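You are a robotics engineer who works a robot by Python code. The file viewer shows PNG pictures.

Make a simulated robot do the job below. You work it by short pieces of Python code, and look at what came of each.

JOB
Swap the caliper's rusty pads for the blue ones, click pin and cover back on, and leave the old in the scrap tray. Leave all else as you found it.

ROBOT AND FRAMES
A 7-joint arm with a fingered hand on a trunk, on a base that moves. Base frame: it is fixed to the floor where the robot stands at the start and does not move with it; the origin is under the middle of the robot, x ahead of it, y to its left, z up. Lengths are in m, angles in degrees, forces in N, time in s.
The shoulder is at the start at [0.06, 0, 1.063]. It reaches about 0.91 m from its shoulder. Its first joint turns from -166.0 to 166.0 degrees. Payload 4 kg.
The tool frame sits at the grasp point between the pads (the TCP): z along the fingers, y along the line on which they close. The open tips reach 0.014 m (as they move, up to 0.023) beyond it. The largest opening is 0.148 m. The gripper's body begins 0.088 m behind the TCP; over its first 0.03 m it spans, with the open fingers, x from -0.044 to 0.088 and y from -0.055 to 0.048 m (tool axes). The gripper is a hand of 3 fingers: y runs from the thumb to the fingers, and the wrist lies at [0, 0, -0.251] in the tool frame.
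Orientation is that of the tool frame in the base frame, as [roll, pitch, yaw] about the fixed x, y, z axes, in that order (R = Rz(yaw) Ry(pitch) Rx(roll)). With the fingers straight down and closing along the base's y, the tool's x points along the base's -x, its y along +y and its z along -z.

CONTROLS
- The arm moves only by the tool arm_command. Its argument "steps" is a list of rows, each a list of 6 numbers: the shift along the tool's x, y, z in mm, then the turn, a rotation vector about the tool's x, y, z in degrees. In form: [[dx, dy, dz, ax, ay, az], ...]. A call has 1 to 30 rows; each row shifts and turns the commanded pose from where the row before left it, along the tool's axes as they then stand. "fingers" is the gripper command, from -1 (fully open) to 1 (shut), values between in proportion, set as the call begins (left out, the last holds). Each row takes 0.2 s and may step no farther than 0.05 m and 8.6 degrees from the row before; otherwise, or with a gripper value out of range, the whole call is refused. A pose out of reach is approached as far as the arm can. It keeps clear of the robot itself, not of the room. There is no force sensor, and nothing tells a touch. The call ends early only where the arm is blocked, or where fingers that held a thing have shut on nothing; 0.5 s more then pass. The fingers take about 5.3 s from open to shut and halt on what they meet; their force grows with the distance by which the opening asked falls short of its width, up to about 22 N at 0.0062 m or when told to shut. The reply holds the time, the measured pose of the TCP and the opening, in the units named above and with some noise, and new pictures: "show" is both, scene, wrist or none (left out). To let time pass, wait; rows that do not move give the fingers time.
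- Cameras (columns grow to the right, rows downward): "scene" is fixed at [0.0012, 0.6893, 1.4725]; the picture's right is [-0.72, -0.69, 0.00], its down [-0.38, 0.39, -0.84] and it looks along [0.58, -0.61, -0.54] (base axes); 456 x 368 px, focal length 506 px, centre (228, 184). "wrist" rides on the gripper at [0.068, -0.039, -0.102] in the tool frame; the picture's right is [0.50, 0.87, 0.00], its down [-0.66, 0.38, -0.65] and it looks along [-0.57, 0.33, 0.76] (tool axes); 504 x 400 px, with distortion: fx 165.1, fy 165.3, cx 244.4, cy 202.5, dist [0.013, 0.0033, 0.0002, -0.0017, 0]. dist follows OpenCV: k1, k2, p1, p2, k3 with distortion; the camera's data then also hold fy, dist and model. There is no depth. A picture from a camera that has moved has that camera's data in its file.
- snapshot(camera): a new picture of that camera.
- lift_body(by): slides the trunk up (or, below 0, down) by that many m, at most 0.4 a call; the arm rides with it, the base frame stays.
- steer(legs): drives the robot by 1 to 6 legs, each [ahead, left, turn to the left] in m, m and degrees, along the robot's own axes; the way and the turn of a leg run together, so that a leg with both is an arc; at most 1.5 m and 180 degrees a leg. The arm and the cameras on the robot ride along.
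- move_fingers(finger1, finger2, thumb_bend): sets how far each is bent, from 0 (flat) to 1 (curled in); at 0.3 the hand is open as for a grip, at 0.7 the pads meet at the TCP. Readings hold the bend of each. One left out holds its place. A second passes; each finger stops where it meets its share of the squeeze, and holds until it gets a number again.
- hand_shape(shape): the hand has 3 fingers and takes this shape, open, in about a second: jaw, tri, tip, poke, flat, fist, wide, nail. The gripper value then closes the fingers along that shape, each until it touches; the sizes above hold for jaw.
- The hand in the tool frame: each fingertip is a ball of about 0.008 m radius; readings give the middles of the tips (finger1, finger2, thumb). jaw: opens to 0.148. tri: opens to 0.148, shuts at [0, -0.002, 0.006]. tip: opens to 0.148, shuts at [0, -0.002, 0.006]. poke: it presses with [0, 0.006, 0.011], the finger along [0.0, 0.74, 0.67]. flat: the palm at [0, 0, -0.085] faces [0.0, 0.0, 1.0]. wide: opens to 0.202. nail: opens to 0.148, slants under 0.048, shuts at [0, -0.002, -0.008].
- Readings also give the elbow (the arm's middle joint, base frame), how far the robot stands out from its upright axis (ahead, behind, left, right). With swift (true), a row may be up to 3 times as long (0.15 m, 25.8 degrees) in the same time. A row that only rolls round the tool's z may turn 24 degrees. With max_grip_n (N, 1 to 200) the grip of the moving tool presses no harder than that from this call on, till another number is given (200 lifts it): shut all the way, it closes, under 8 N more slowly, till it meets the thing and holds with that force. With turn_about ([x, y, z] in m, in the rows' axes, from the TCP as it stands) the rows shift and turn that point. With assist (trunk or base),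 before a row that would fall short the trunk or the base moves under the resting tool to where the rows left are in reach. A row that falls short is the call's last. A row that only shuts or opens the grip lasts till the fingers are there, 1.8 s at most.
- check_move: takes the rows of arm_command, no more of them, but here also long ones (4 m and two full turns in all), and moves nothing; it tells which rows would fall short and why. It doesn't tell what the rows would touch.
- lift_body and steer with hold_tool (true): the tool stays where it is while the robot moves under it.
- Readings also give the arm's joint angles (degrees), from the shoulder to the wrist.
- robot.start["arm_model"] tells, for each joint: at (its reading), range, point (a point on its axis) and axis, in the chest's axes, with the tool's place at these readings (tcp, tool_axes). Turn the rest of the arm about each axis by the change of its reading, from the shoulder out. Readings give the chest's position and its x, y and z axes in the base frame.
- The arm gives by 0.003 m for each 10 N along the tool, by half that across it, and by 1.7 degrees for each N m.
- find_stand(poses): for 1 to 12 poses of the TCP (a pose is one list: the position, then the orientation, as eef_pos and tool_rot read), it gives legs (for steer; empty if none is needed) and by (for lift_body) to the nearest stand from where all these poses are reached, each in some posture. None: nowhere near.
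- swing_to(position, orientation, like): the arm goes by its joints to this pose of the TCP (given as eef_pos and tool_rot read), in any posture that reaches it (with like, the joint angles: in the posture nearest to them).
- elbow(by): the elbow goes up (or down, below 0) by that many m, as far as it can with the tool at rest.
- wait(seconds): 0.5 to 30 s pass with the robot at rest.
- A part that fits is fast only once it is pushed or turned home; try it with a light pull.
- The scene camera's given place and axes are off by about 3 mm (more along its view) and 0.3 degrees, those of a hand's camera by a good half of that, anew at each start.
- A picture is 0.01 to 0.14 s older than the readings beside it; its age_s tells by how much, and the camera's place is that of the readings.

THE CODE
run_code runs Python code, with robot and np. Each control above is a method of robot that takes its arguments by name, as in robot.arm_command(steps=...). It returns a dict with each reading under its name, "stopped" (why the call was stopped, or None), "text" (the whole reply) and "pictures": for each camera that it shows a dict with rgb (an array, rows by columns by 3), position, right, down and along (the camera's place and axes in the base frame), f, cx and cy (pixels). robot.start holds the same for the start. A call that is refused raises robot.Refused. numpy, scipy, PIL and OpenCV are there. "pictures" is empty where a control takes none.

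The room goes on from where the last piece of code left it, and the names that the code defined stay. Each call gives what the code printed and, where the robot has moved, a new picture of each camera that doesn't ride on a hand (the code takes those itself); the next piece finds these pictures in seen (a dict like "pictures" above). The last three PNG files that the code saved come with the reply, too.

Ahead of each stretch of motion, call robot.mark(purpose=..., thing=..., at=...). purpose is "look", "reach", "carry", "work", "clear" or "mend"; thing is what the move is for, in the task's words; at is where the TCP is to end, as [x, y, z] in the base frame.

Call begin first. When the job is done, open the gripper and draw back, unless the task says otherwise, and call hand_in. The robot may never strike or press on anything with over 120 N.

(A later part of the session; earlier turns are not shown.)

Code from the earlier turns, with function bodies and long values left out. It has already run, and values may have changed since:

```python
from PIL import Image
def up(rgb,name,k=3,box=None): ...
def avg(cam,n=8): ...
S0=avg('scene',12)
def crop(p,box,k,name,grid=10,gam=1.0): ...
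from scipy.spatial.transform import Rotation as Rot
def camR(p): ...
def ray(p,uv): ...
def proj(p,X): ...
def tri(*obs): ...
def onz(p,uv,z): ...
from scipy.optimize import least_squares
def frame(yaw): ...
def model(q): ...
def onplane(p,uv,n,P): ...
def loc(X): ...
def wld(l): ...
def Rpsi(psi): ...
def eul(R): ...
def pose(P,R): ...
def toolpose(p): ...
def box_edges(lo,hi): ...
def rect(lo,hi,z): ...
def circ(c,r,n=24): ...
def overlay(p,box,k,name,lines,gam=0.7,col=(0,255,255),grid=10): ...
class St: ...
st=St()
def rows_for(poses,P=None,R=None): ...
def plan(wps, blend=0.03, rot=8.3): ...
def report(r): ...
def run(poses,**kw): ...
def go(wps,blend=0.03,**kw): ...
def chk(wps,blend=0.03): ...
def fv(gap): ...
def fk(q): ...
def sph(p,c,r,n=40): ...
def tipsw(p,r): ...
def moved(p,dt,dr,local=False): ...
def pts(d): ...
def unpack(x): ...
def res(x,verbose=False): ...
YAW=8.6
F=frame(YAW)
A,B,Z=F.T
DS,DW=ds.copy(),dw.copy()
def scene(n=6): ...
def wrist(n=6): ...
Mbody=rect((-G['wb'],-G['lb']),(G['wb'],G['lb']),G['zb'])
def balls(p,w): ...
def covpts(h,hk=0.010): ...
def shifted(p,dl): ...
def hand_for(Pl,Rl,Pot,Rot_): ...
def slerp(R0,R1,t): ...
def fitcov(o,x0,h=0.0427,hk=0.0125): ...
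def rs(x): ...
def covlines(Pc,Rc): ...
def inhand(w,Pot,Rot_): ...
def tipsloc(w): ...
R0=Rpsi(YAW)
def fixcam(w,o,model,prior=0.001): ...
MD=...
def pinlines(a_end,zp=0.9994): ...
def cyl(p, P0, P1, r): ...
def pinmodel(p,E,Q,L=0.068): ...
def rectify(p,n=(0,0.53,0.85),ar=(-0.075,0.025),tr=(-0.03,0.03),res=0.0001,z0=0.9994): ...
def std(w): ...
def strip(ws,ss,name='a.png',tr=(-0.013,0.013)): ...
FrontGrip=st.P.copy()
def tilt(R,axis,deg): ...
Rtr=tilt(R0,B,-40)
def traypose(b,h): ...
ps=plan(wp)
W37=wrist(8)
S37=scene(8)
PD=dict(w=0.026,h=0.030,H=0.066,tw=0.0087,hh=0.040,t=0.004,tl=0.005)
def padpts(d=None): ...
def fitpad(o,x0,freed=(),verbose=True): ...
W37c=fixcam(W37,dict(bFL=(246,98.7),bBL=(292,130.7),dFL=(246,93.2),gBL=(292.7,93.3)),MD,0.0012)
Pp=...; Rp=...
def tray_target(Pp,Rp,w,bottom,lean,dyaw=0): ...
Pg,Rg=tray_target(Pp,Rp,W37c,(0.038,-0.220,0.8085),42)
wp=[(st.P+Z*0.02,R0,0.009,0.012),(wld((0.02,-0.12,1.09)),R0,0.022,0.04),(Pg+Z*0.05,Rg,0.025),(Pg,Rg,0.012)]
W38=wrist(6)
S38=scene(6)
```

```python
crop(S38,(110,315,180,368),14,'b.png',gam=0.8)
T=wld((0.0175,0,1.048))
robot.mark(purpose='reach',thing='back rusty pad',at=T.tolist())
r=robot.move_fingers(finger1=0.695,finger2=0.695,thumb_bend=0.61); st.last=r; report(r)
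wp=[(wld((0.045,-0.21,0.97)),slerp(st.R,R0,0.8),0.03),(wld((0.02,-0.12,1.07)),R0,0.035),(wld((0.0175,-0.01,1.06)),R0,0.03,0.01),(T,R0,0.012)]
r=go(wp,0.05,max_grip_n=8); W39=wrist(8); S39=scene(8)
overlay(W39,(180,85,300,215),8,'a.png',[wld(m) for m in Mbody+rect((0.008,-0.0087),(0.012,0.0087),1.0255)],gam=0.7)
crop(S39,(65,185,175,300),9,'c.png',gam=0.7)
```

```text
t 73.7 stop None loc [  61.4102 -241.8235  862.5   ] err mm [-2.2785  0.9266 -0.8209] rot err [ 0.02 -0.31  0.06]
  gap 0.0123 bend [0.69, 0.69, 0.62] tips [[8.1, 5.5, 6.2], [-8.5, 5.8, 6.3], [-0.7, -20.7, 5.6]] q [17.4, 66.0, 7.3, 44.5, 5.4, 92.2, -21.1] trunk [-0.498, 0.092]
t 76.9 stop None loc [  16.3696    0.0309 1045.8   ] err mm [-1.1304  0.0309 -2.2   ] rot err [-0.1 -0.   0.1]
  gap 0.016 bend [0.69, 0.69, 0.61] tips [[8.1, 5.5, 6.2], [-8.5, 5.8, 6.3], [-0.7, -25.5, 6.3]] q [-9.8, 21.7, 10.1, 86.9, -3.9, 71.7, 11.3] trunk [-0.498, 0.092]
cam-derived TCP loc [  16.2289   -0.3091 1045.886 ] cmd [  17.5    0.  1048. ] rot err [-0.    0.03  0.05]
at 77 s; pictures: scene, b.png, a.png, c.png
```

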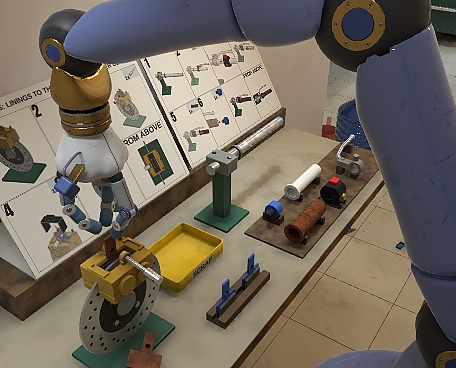

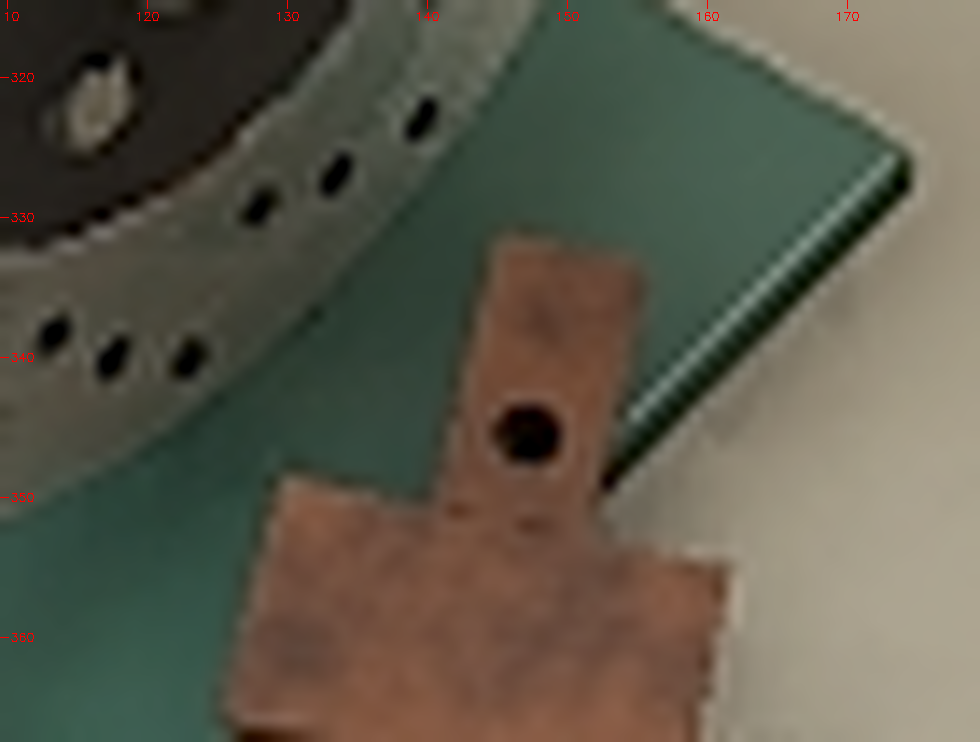

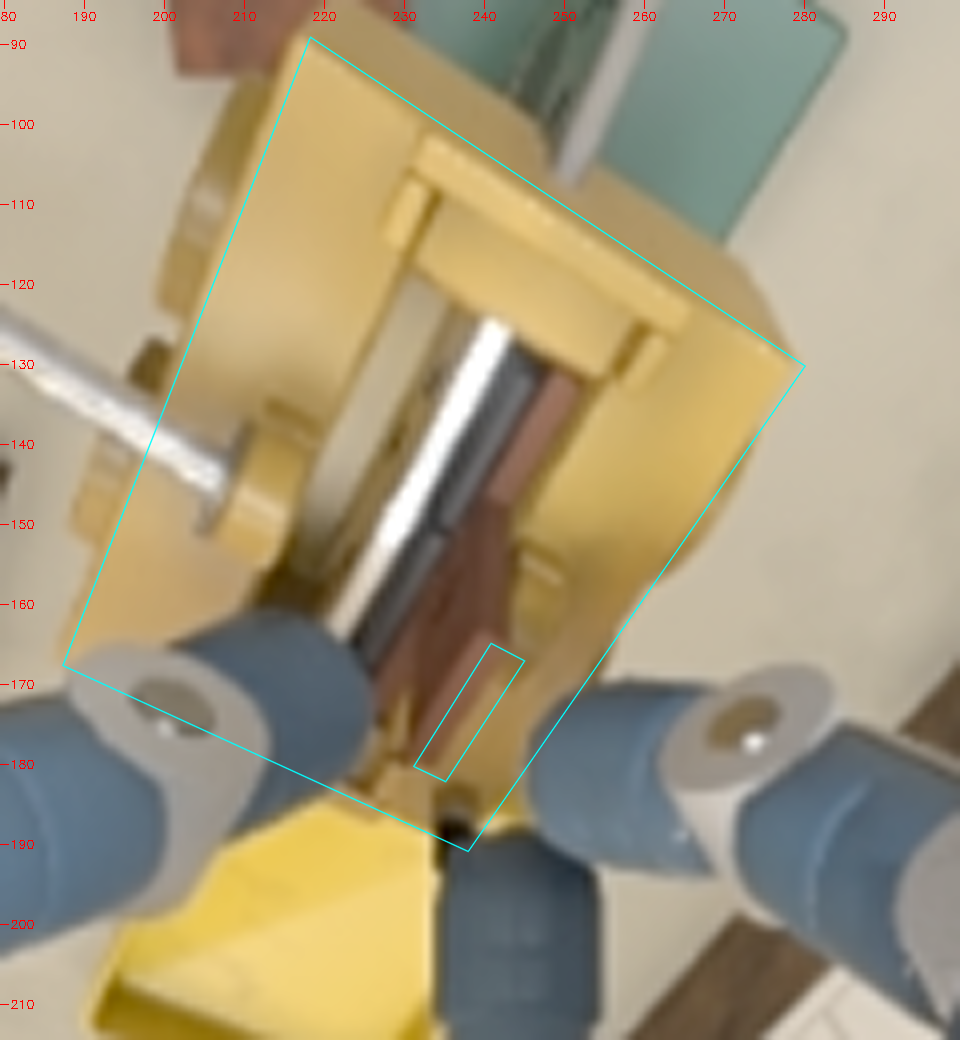

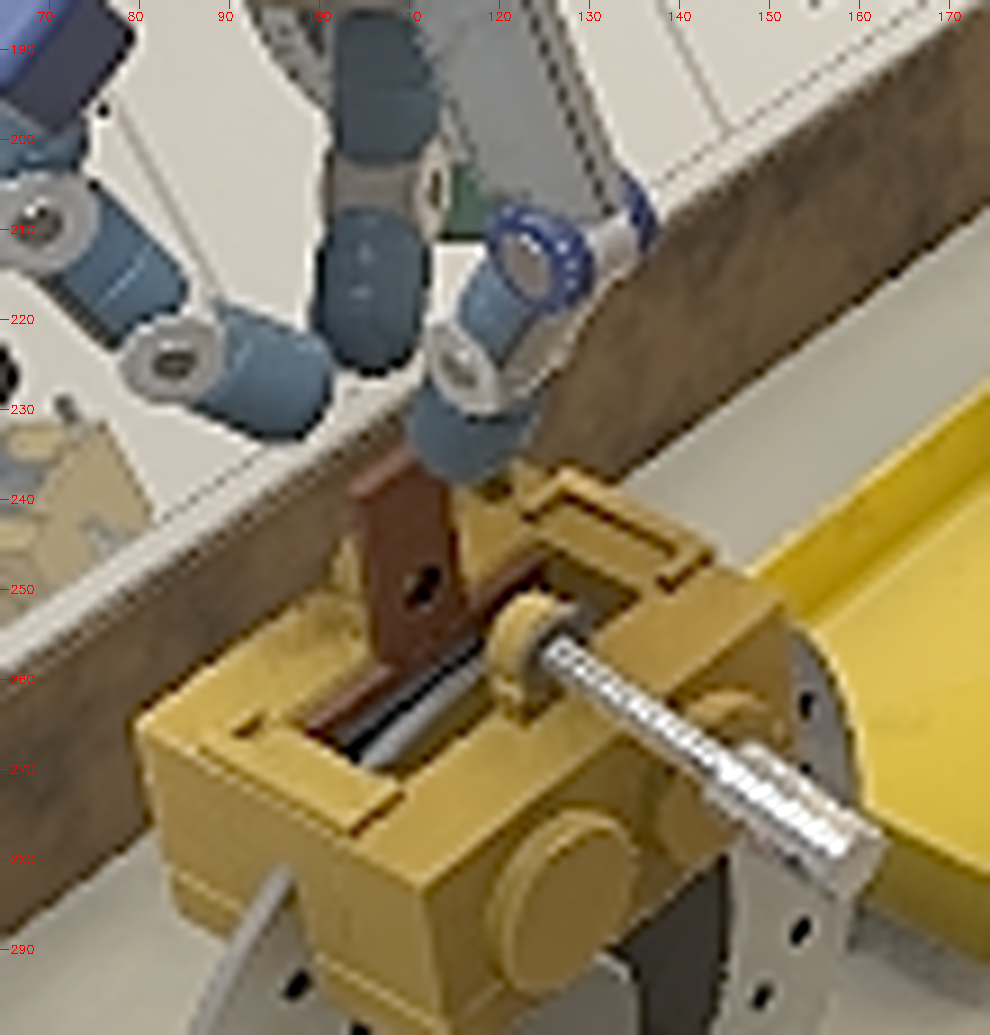

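```python
T=wld((0.0152,0,1.0235))
robot.mark(purpose='reach',thing='back rusty pad',at=T.tolist())
r=go([(wld((0.0165,0,1.028)),R0,0.007,0.003),(T,R0,0.003)])
W40=wrist(6)
r=robot.move_fingers(thumb_bend=0.70); st.last=r; report(r)
W41=wrist(6); S41=scene(6)
Image.fromarray(np.hstack([crop(w,(205,125,280,215),8,'a.png',gam=0.6) for w in (W40,W41)])).save('a.png')
crop(S41,(65,195,175,300),9,'c.png',gam=0.7)
```

```text
t 78.4 stop None loc [  13.5562    0.153  1021.7   ] err mm [-1.6438  0.153  -1.8   ] rot err [-0.1 -0.   0.1]
  gap 0.016 bend [0.69, 0.69, 0.61] tips [[8.1, 5.5, 6.2], [-8.5, 5.8, 6.3], [-0.7, -25.5, 6.3]] q [-9.7, 22.1, 10.0, 90.4, -4.0, 67.8, 11.4] trunk [-0.498, 0.092]
cam-derived TCP loc [  13.6001   -0.0141 1022.702 ] cmd [  15.2   -0.  1023.5] rot err [ 0.01 -0.03  0.12]
t 79.7 stop None loc [  13.4574    0.168  1021.8   ] err mm [-1.7426  0.168  -1.7   ] rot err [-0.1 -0.   0.1]
  gap 0.0059 bend [0.69, 0.69, 0.69] tips [[8.1, 5.5, 6.2], [-8.5, 5.8, 6.3], [-0.3, -14.3, 7.9]] q [-9.7, 22.1, 10.0, 90.4, -4.0, 67.8, 11.4] trunk [-0.498, 0.092]
cam-derived TCP loc [  13.5918   -0.0013 1022.7903] cmd [  15.2   -0.  1023.5] rot err [ 0.02 -0.02  0.12]
at 80 s; pictures: scene, a.png, c.png
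```

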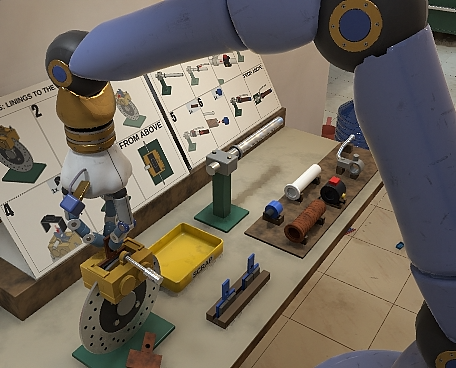

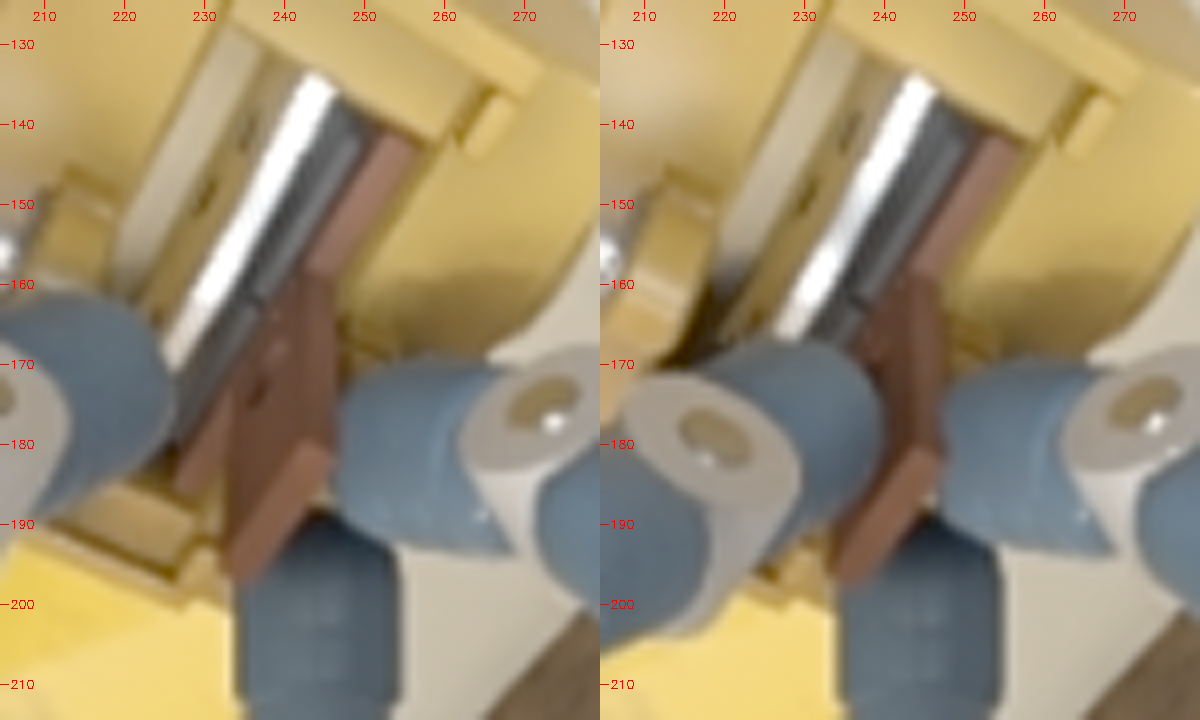

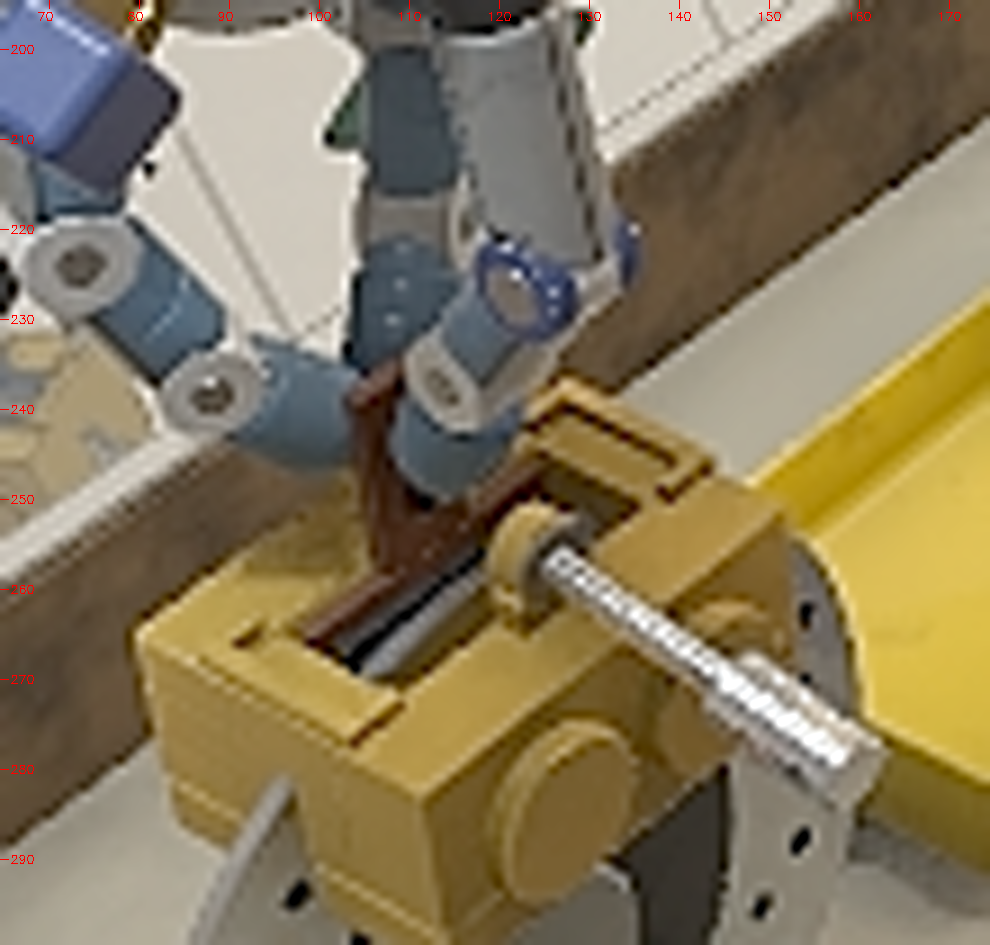

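```python
BackGrip=st.P.copy()
T=st.P+Z*0.036
robot.mark(purpose='carry',thing='back rusty pad',at=T.tolist())
r=go([(T,R0,0.007)])
W42=wrist(8); S42=scene(8)
Image.fromarray(np.hstack([crop(w,(205,115,280,215),8,'a.png',gam=0.6) for w in (W41,W42)])).save('a.png')
crop(S42,(65,180,175,300),9,'c.png',gam=0.7)
```

```text
t 81.5 stop None loc [  12.0582    0.2784 1059.9   ] err mm [-3.1418  0.2784  0.4   ] rot err [-0.1 -0.   0.1]
  gap 0.0028 bend [0.68, 0.69, 0.69] tips [[9.2, 5.6, 5.7], [-8.7, 5.7, 6.5], [0.5, -9.1, 5.5]] q [-9.8, 20.6, 10.1, 86.0, -3.7, 73.7, 11.2] trunk [-0.498, 0.092]
cam-derived TCP loc [  11.789    -0.5137 1060.3053] cmd [  15.2   -0.  1059.5] rot err [-0.09 -0.    0.03]
at 82 s; pictures: scene, a.png, c.png
```

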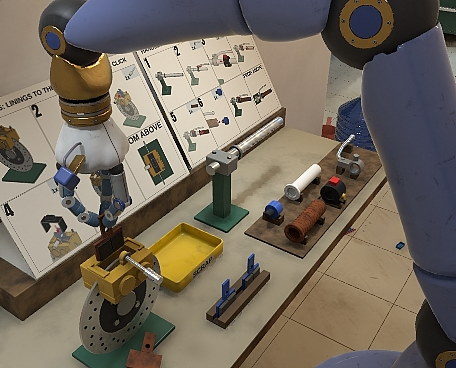

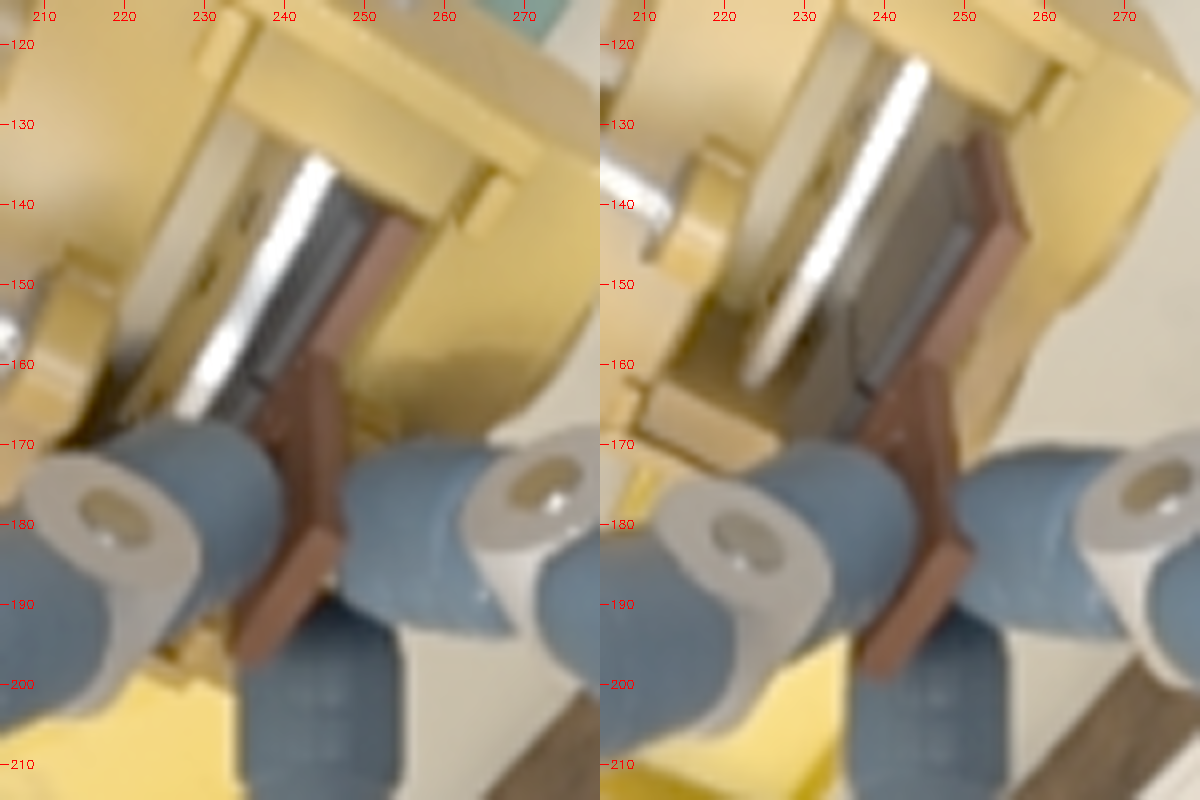

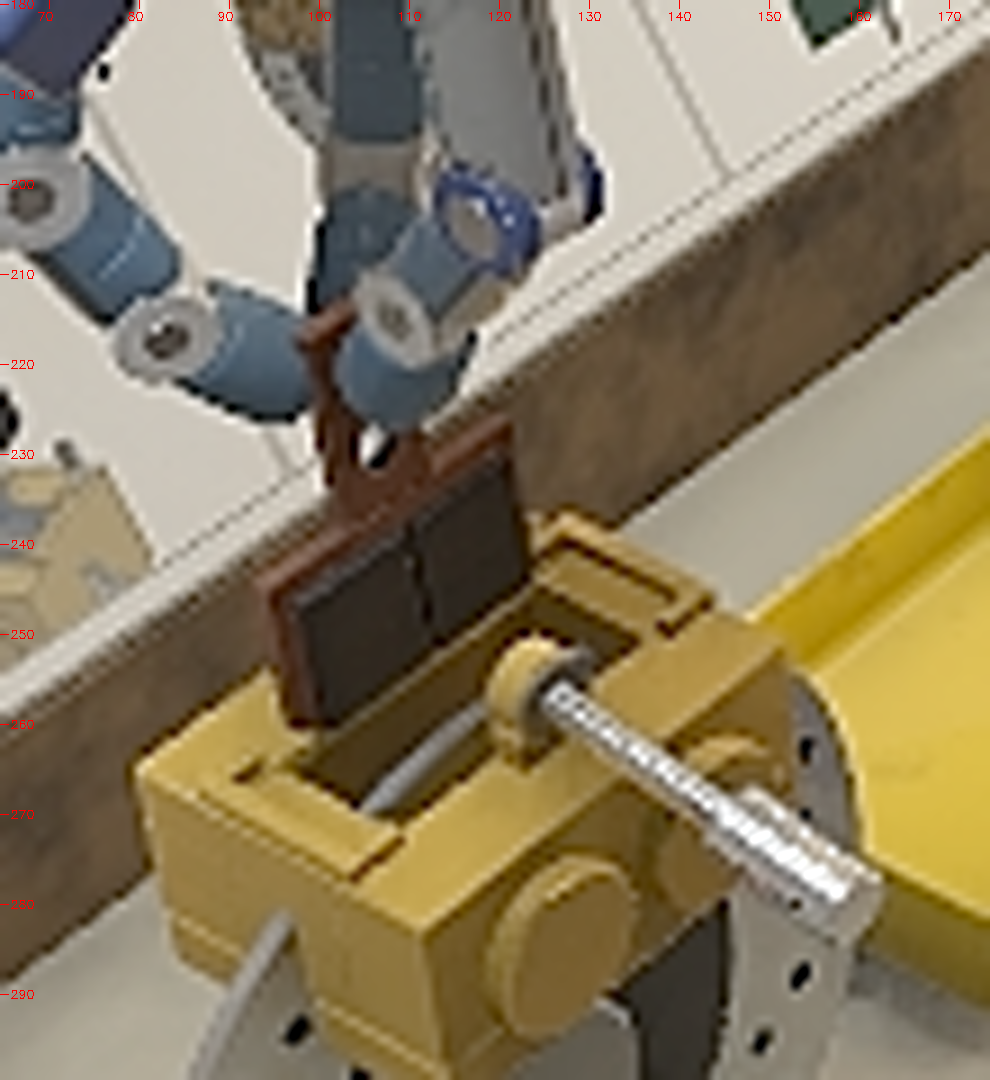

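```python
def traypose(b,h): return wld((0.092,b,0.803+h))-Rtr[:,2]*0.059
wp=[(st.P+Z*0.028,R0,0.012,0.012),(wld((0.03,-0.12,1.075)),R0,0.03,0.04),(traypose(-0.235,0.05),Rtr,0.03),(traypose(-0.237,0.005),Rtr,0.014)]
robot.mark(purpose='carry',thing='back rusty pad',at=wp[-1][0].tolist())
r=go(wp); W43=wrist(8); S43=scene(6)
Image.fromarray(np.hstack([crop(w,(205,115,280,215),8,'a.png',gam=0.6) for w in (W42,W43)])).save('a.png')
crop(S43,(130,170,280,330),6,'c.png',gam=0.7)
up(W43['rgb'],'w.png',2)
```

```text
t 85.3 stop None loc [  51.4562 -238.0931  853.8   ] err mm [-2.6194 -1.0931  0.6034] rot err [ 0.1 -0.  -0.1]
  gap 0.0024 bend [0.69, 0.69, 0.69] tips [[9.2, 5.6, 5.7], [-8.7, 5.7, 6.5], [0.5, -9.1, 5.5]] q [50.9, 41.1, 40.2, 121.8, 17.4, -10.9, -53.4] trunk [-0.498, 0.092]
cam-derived TCP loc [  53.1033 -239.201   854.2169] cmd [  54.0755 -237.      853.1966] rot err [ 0.06 -0.06 -0.03]
at 85 s; pictures: scene, a.png, c.png, w.png
```

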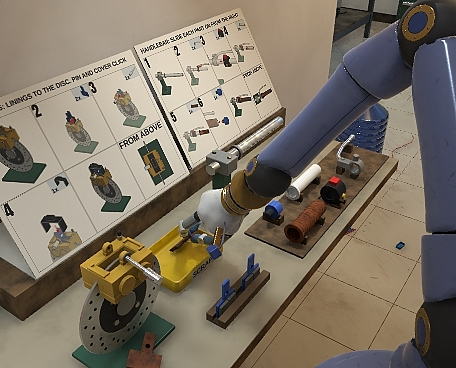

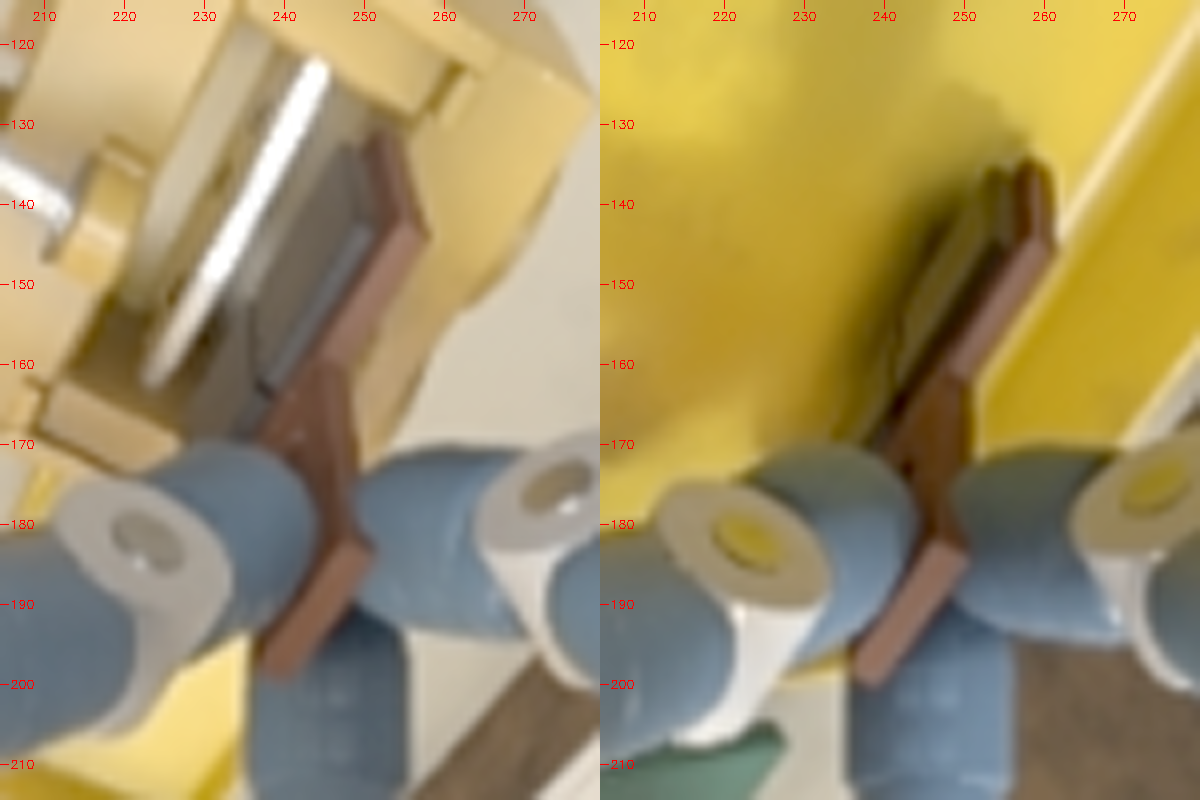

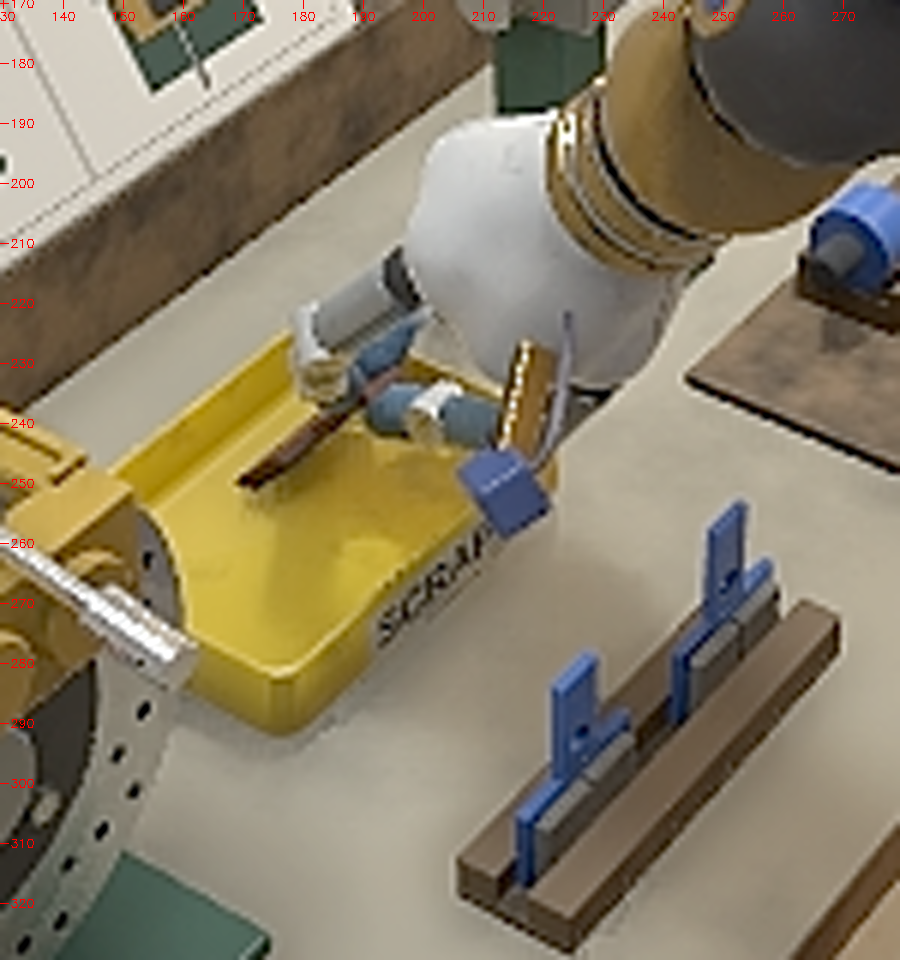

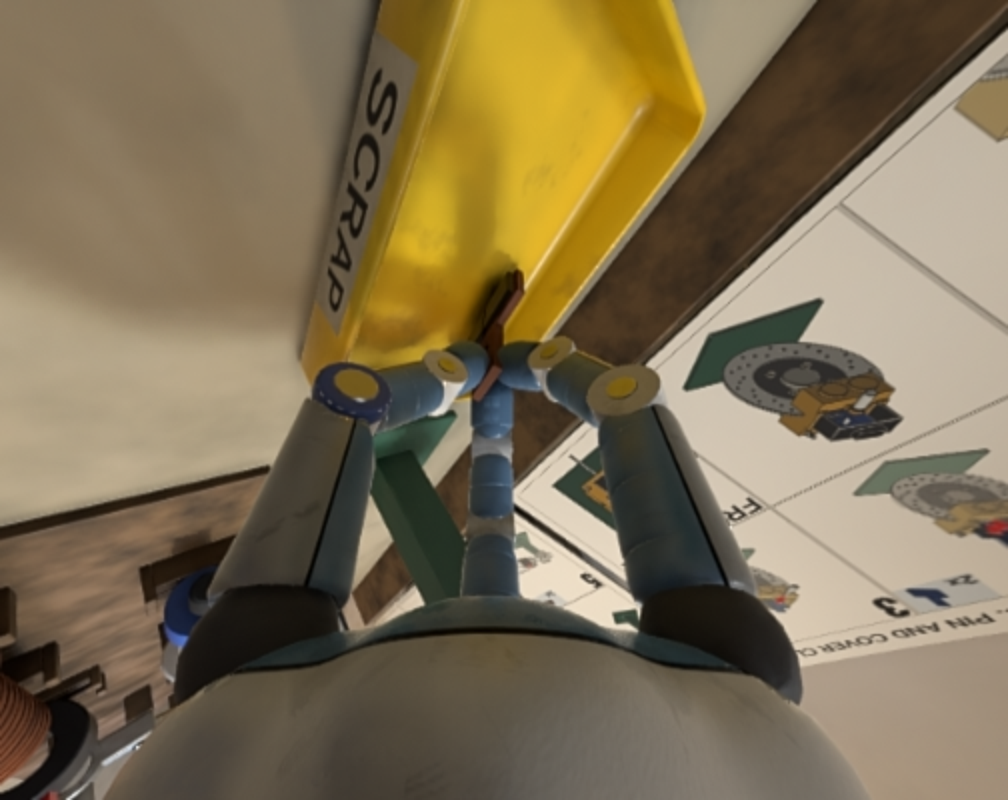

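```python
robot.mark(purpose='clear',thing='back rusty pad',at=(st.P-Rtr[:,2]*0.03).tolist())
r=robot.move_fingers(thumb_bend=0.60); st.last=r
R180=Rpsi(YAW-180)
T=wld((-0.0915,-0.2298,0.893))
wp=[(st.P-Rtr[:,2]*0.035,Rtr,0.01,0.012),(wld((-0.01,-0.225,0.94)),Rpsi(YAW-50),0.03,0.02),(wld((-0.07,-0.228,0.93)),Rpsi(YAW-140),0.03,0.02),(T,R180,0.015)]
ps=plan(wp); print(len(ps)); print(robot.check_move(steps=rows_for(ps))['text'])
```

```text
27
every row is in reach
fingertips at the last pose, as now bent (base frame): [[0.439, 0.143, 0.888], [0.439, 0.159, 0.888], [0.466, 0.155, 0.887]]
at 87 s; pictures: scene
```

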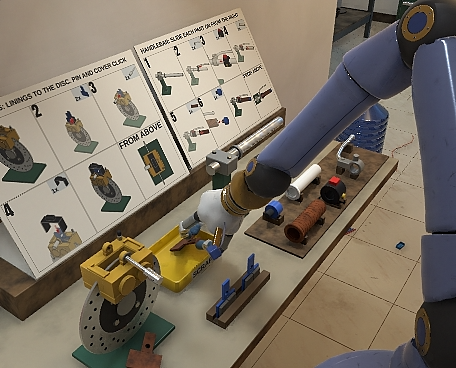

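```python
robot.mark(purpose='reach',thing='first blue pad',at=T.tolist())
r=run(ps); print(r['text'].split('\n')[9:10]); W44=wrist(10); S44=scene(10)
def padlines(Pp,Rp,lin=True):
    m=padpts(); L=[[m[k+s] for k in ('tL','rL','TL','BL','BR','TR','rR','tR','tL')] for s in ('','i')]
    return [wld(Pp+np.array(l)@Rp.T) for l in L]
RackR=frame(180)
overlay(W44,(190,110,290,240),9,'a.png',padlines(np.array([-0.0837,-0.2298,0.8706]),RackR)[:0],gam=0.7)
crop(S44,(140,190,300,335),7,'c.png',gam=0.8)
```

```text
t 92.6 stop None loc [ -93.1861 -230.1749  894.3   ] err mm [-1.6861 -0.3749  1.3   ] rot err [0.1 0.2 0. ]
  gap 0.0171 bend [0.7, 0.7, 0.6] tips [[7.8, 4.4, 6.0], [-8.1, 0.5, 5.6], [0.4, -26.4, 6.5]] q [-30.5, 32.7, -56.2, 117.8, 36.5, 49.0, 124.0] trunk [-0.498, 0.092]
["joints allow a turn about the tool's z of: [70.0, -360.0]"]
cam-derived TCP loc [ -93.4405 -229.6728  894.4018] cmd [ -91.5 -229.8  893. ] rot err [ 0.03  0.09 -0.04]
at 93 s; pictures: scene, a.png, c.png
```

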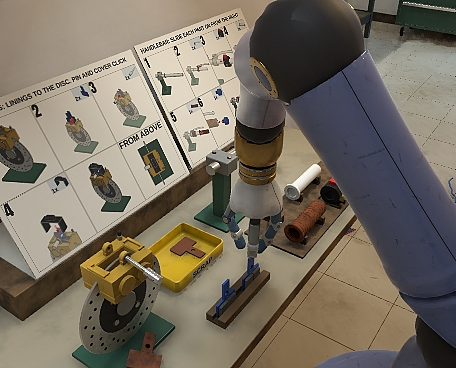

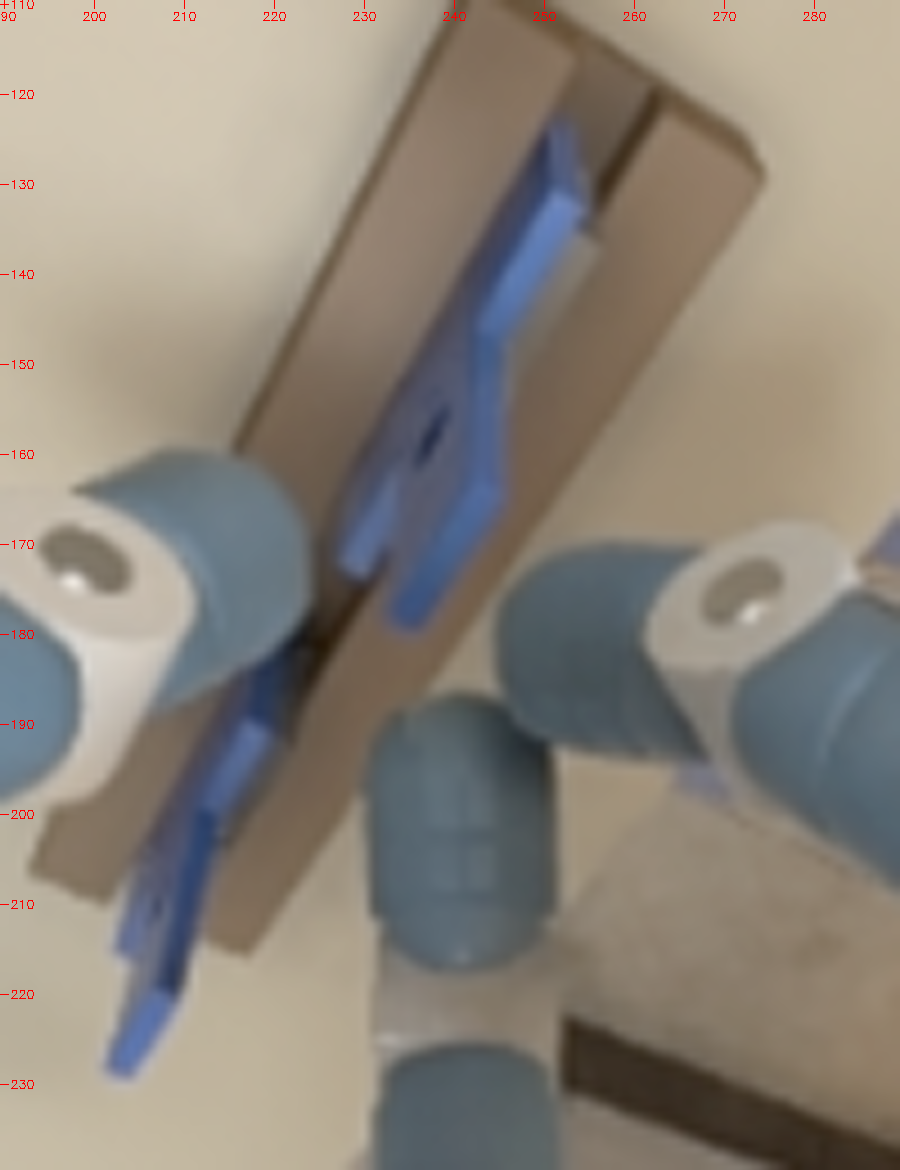

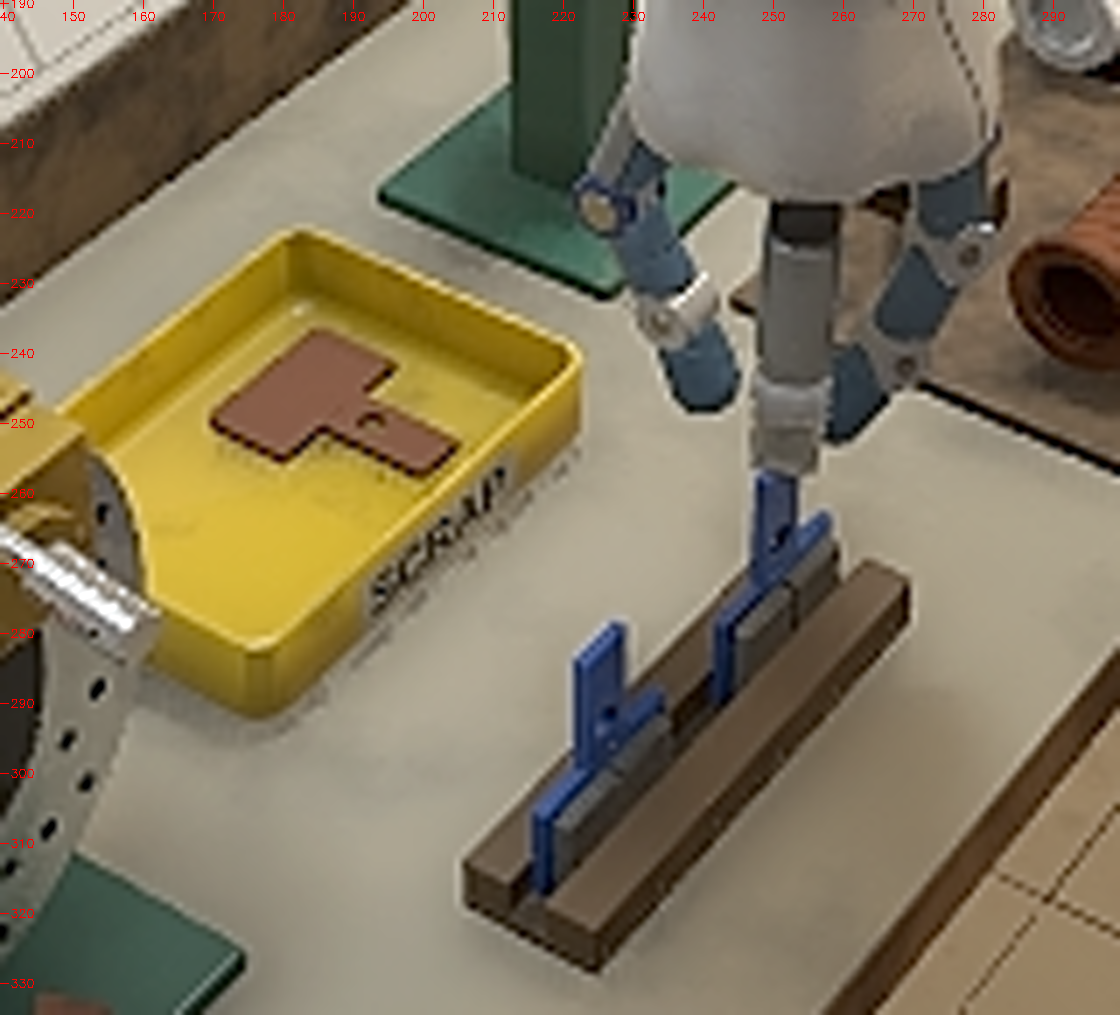

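```python
S0c=moved(S0,DS[:3],DS[3:],True)
PpR,RpR=fitpad([(W44,dict(tL=(242,162),tLi=(245.6,164.5),tR=(232.3,178),tRi=(236.3,180.3),TL=(251.3,130),TLi=(254.8,132.5),TR=(227,172),TRi=(230.3,174),rL=(242.2,145.3),BL=(250.8,121.5),hole=(237.7,158))),(S0c,dict(tLi=(254.3,253.8),tL=(252.3,252.6),tRi=(249.3,259),tR=(247.3,257.7),TLi=(258.7,263.7),TRi=(243.7,279.3),TR=(241.5,278),holei=(251.3,266.5)))],[-0.0837,-0.23,0.87,0,0,np.pi],('w','h','H','hh','tw','t'))
print(np.degrees(Rot.from_matrix(RpR@frame(180)).as_rotvec()))
for a,b in [((205,224.7),(225.3,281.3))]: print(loc(tri((W44,a),(S44,b))[0]))
overlay(W44,(210,110,275,200),13,'a.png',padlines(PpR,RpR),gam=0.7,grid=5)
```

```text
pos [ -85.4 -230.5  870.5] rot [  1.1  -0.8 179.8] {'w': np.float64(26.1), 'h': np.float64(29.3), 'H': np.float64(65.2), 'hh': np.float64(40.8), 'tw': np.float64(8.9), 't': np.float64(3.9)} sd [0.2 0.2 0.3] [0.5 0.6 0.3]
  res [-0.5  0.3 -0.1 -0.1 -0.6  0.  -0.8 -0.4 -0.1  0.1 -0.2 -0.2 -0.3  0.2 -0.5 -0.3 -0.1  0.3 -0.4  0.  -0.2 -0.   1.  -0.3  1.2  0.1  0.6 -0.1  0.8
  0.4  1.  -0.2  0.6  0.1  1.   0.5  1.  -0. ]
[ 0.5001  0.6939 -0.1989]
[-0.0869 -0.1501  0.871 ]
at 93 s; pictures: a.png
```

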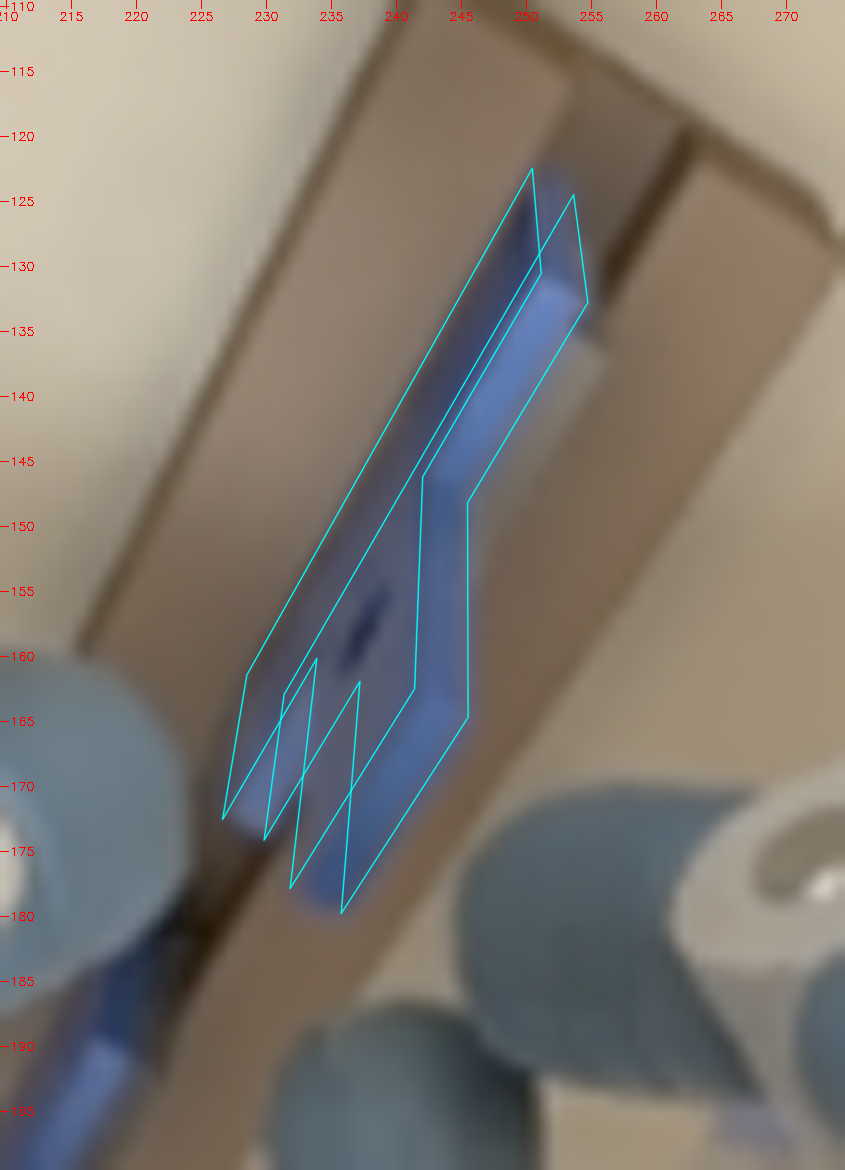

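```python
PD.update(w=0.026,h=0.0293,H=0.065,hh=0.0405,tw=0.009,t=0.004)
T=st.P+F@np.array([0.0012,-0.0008,-0.0285])
robot.mark(purpose='reach',thing='first blue pad',at=T.tolist())
r=robot.move_fingers(finger1=0.695,finger2=0.695,thumb_bend=0.62); st.last=r; report(r)
r=go([(T+Z*0.005-A*0.001,R180,0.008,0.003),(T,R180,0.003)])
W45=wrist(6)
Image.fromarray(np.hstack([crop(w,(205,125,280,215),8,'a.png',gam=0.6) for w in (W40,W45)])).save('a.png')
```

```text
t 93.6 stop None loc [ -92.4042 -229.6864  893.5   ] err mm [-0.9042  0.1136  0.5   ] rot err [0.1 0.2 0.1]
  gap 0.0134 bend [0.7, 0.69, 0.62] tips [[7.8, 4.4, 6.0], [-8.0, 5.6, 6.7], [0.8, -24.2, 5.9]] q [-30.4, 32.7, -56.1, 117.7, 36.5, 49.0, 123.9] trunk [-0.498, 0.092]
t 95.1 stop None loc [ -92.8446 -229.9232  864.1   ] err mm [-2.5446  0.6768 -0.4   ] rot err [0.1 0.2 0.1]
  gap 0.0134 bend [0.7, 0.69, 0.62] tips [[7.8, 4.4, 6.0], [-8.0, 5.6, 6.7], [0.8, -24.2, 5.9]] q [-27.3, 35.8, -52.1, 118.6, 40.5, 45.5, 120.9] trunk [-0.498, 0.092]
cam-derived TCP loc [ -92.0569 -230.4628  864.7001] cmd [ -90.3 -230.6  864.5] rot err [0.05 0.06 0.21]
at 95 s; pictures: scene, a.png
```

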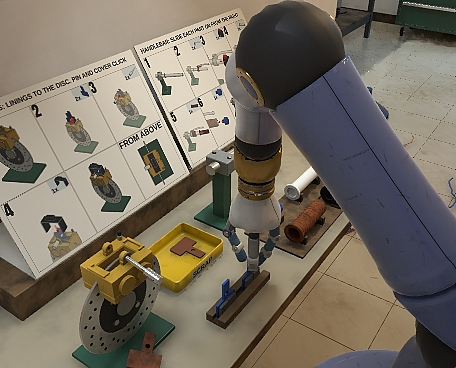

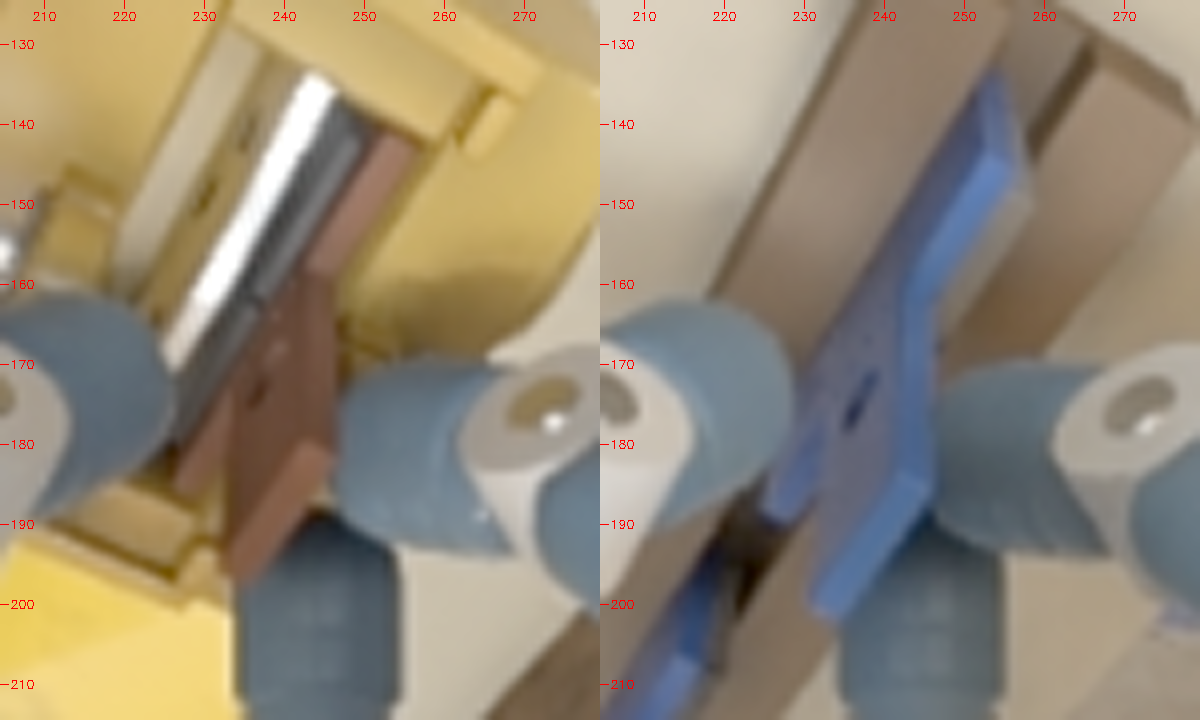

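```python
r=robot.move_fingers(thumb_bend=0.70); st.last=r; report(r)
T=wld((-0.0065,0,1.078))
robot.mark(purpose='carry',thing='first blue pad',at=T.tolist())
wp=[(st.P+Z*0.03,R180,0.008,0.01),(wld((-0.075,-0.21,0.98)),Rpsi(YAW-120),0.025),(wld((-0.025,-0.12,1.09)),Rpsi(YAW-45),0.025),(wld((-0.0065,-0.01,1.088)),R0,0.025,0.008),(T,R0,0.008)]
ps=plan(wp,0.04); print(len(ps))
r=run(ps[:3]); W46=wrist(4)
Image.fromarray(np.hstack([crop(w,(205,125,280,215),8,'a.png',gam=0.6) for w in (W45,W46)])).save('a.png')
```

```text
t 96.4 stop None loc [ -92.6319 -229.8542  864.1   ] err mm [-2.3319  0.7458 -0.4   ] rot err [0.1 0.2 0.1]
  gap 0.0042 bend [0.69, 0.69, 0.69] tips [[7.7, 4.8, 6.1], [-7.3, 5.4, 5.8], [-0.5, -11.7, 7.3]] q [-27.3, 35.8, -52.1, 118.5, 40.5, 45.4, 120.9] trunk [-0.498, 0.092]
28
t 97.4 stop None loc [ -91.8974 -231.6846  884.1   ] err mm [-1.5974 -1.0846  0.1173] rot err [-0.1  0.  -0.3]
  gap 0.0029 bend [0.68, 0.68, 0.7] tips [[8.8, 6.7, 7.3], [-9.0, 6.2, 6.3], [-0.5, -9.0, 6.9]] q [-29.2, 33.8, -54.7, 118.0, 37.9, 47.7, 123.1] trunk [-0.498, 0.092]
cam-derived TCP loc [ -91.8766 -230.8837  884.8877] cmd [ -90.3    -230.6     883.9827] rot err [ 0.07  0.01 -0.22]
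at 97 s; pictures: scene, a.png
```

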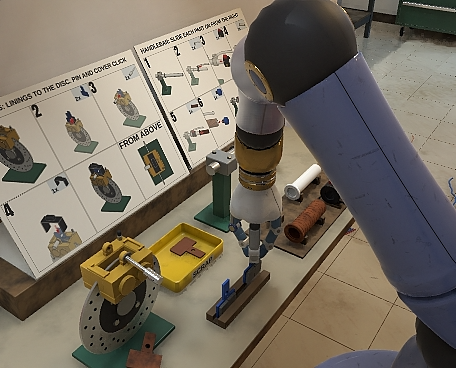

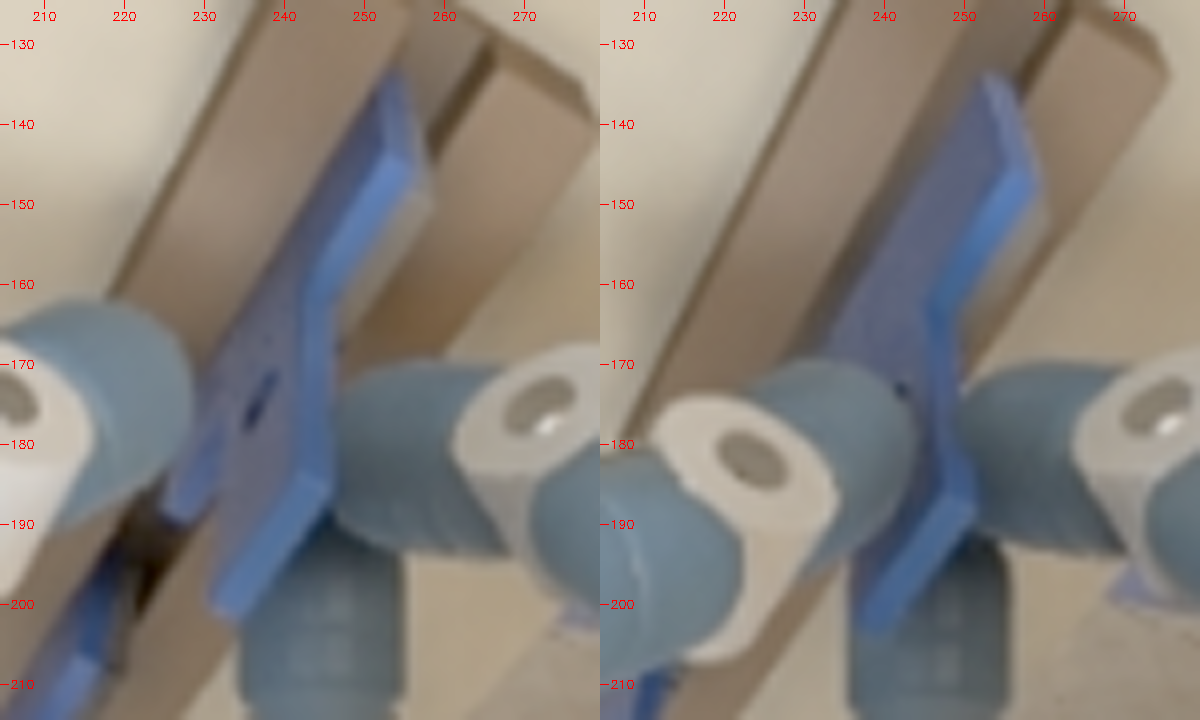

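```python
r=run(ps[3:]); W47=wrist(10); S47=scene(10)
crop(W47,(222,90,302,210),10,'a.png',gam=0.7,grid=5)
crop(S47,(85,195,150,280),14,'c.png',gam=0.7,grid=5)
```

```text
t 102.8 stop None loc [  -7.186     0.7616 1077.8   ] err mm [-0.686   0.7616 -0.2   ] rot err [0.1 0.1 0. ]
  gap 0.0029 bend [0.68, 0.68, 0.7] tips [[9.1, 5.5, 6.8], [-9.0, 6.2, 6.3], [-0.5, -9.0, 6.9]] q [-36.7, 17.4, -24.1, 88.9, 7.3, 75.3, 2.8] trunk [-0.498, 0.092]
cam-derived TCP loc [  -9.0741   -0.4443 1078.2944] cmd [  -6.5    0.  1078. ] rot err [0.06 0.2  0.07]
at 103 s; pictures: scene, a.png, c.png
```

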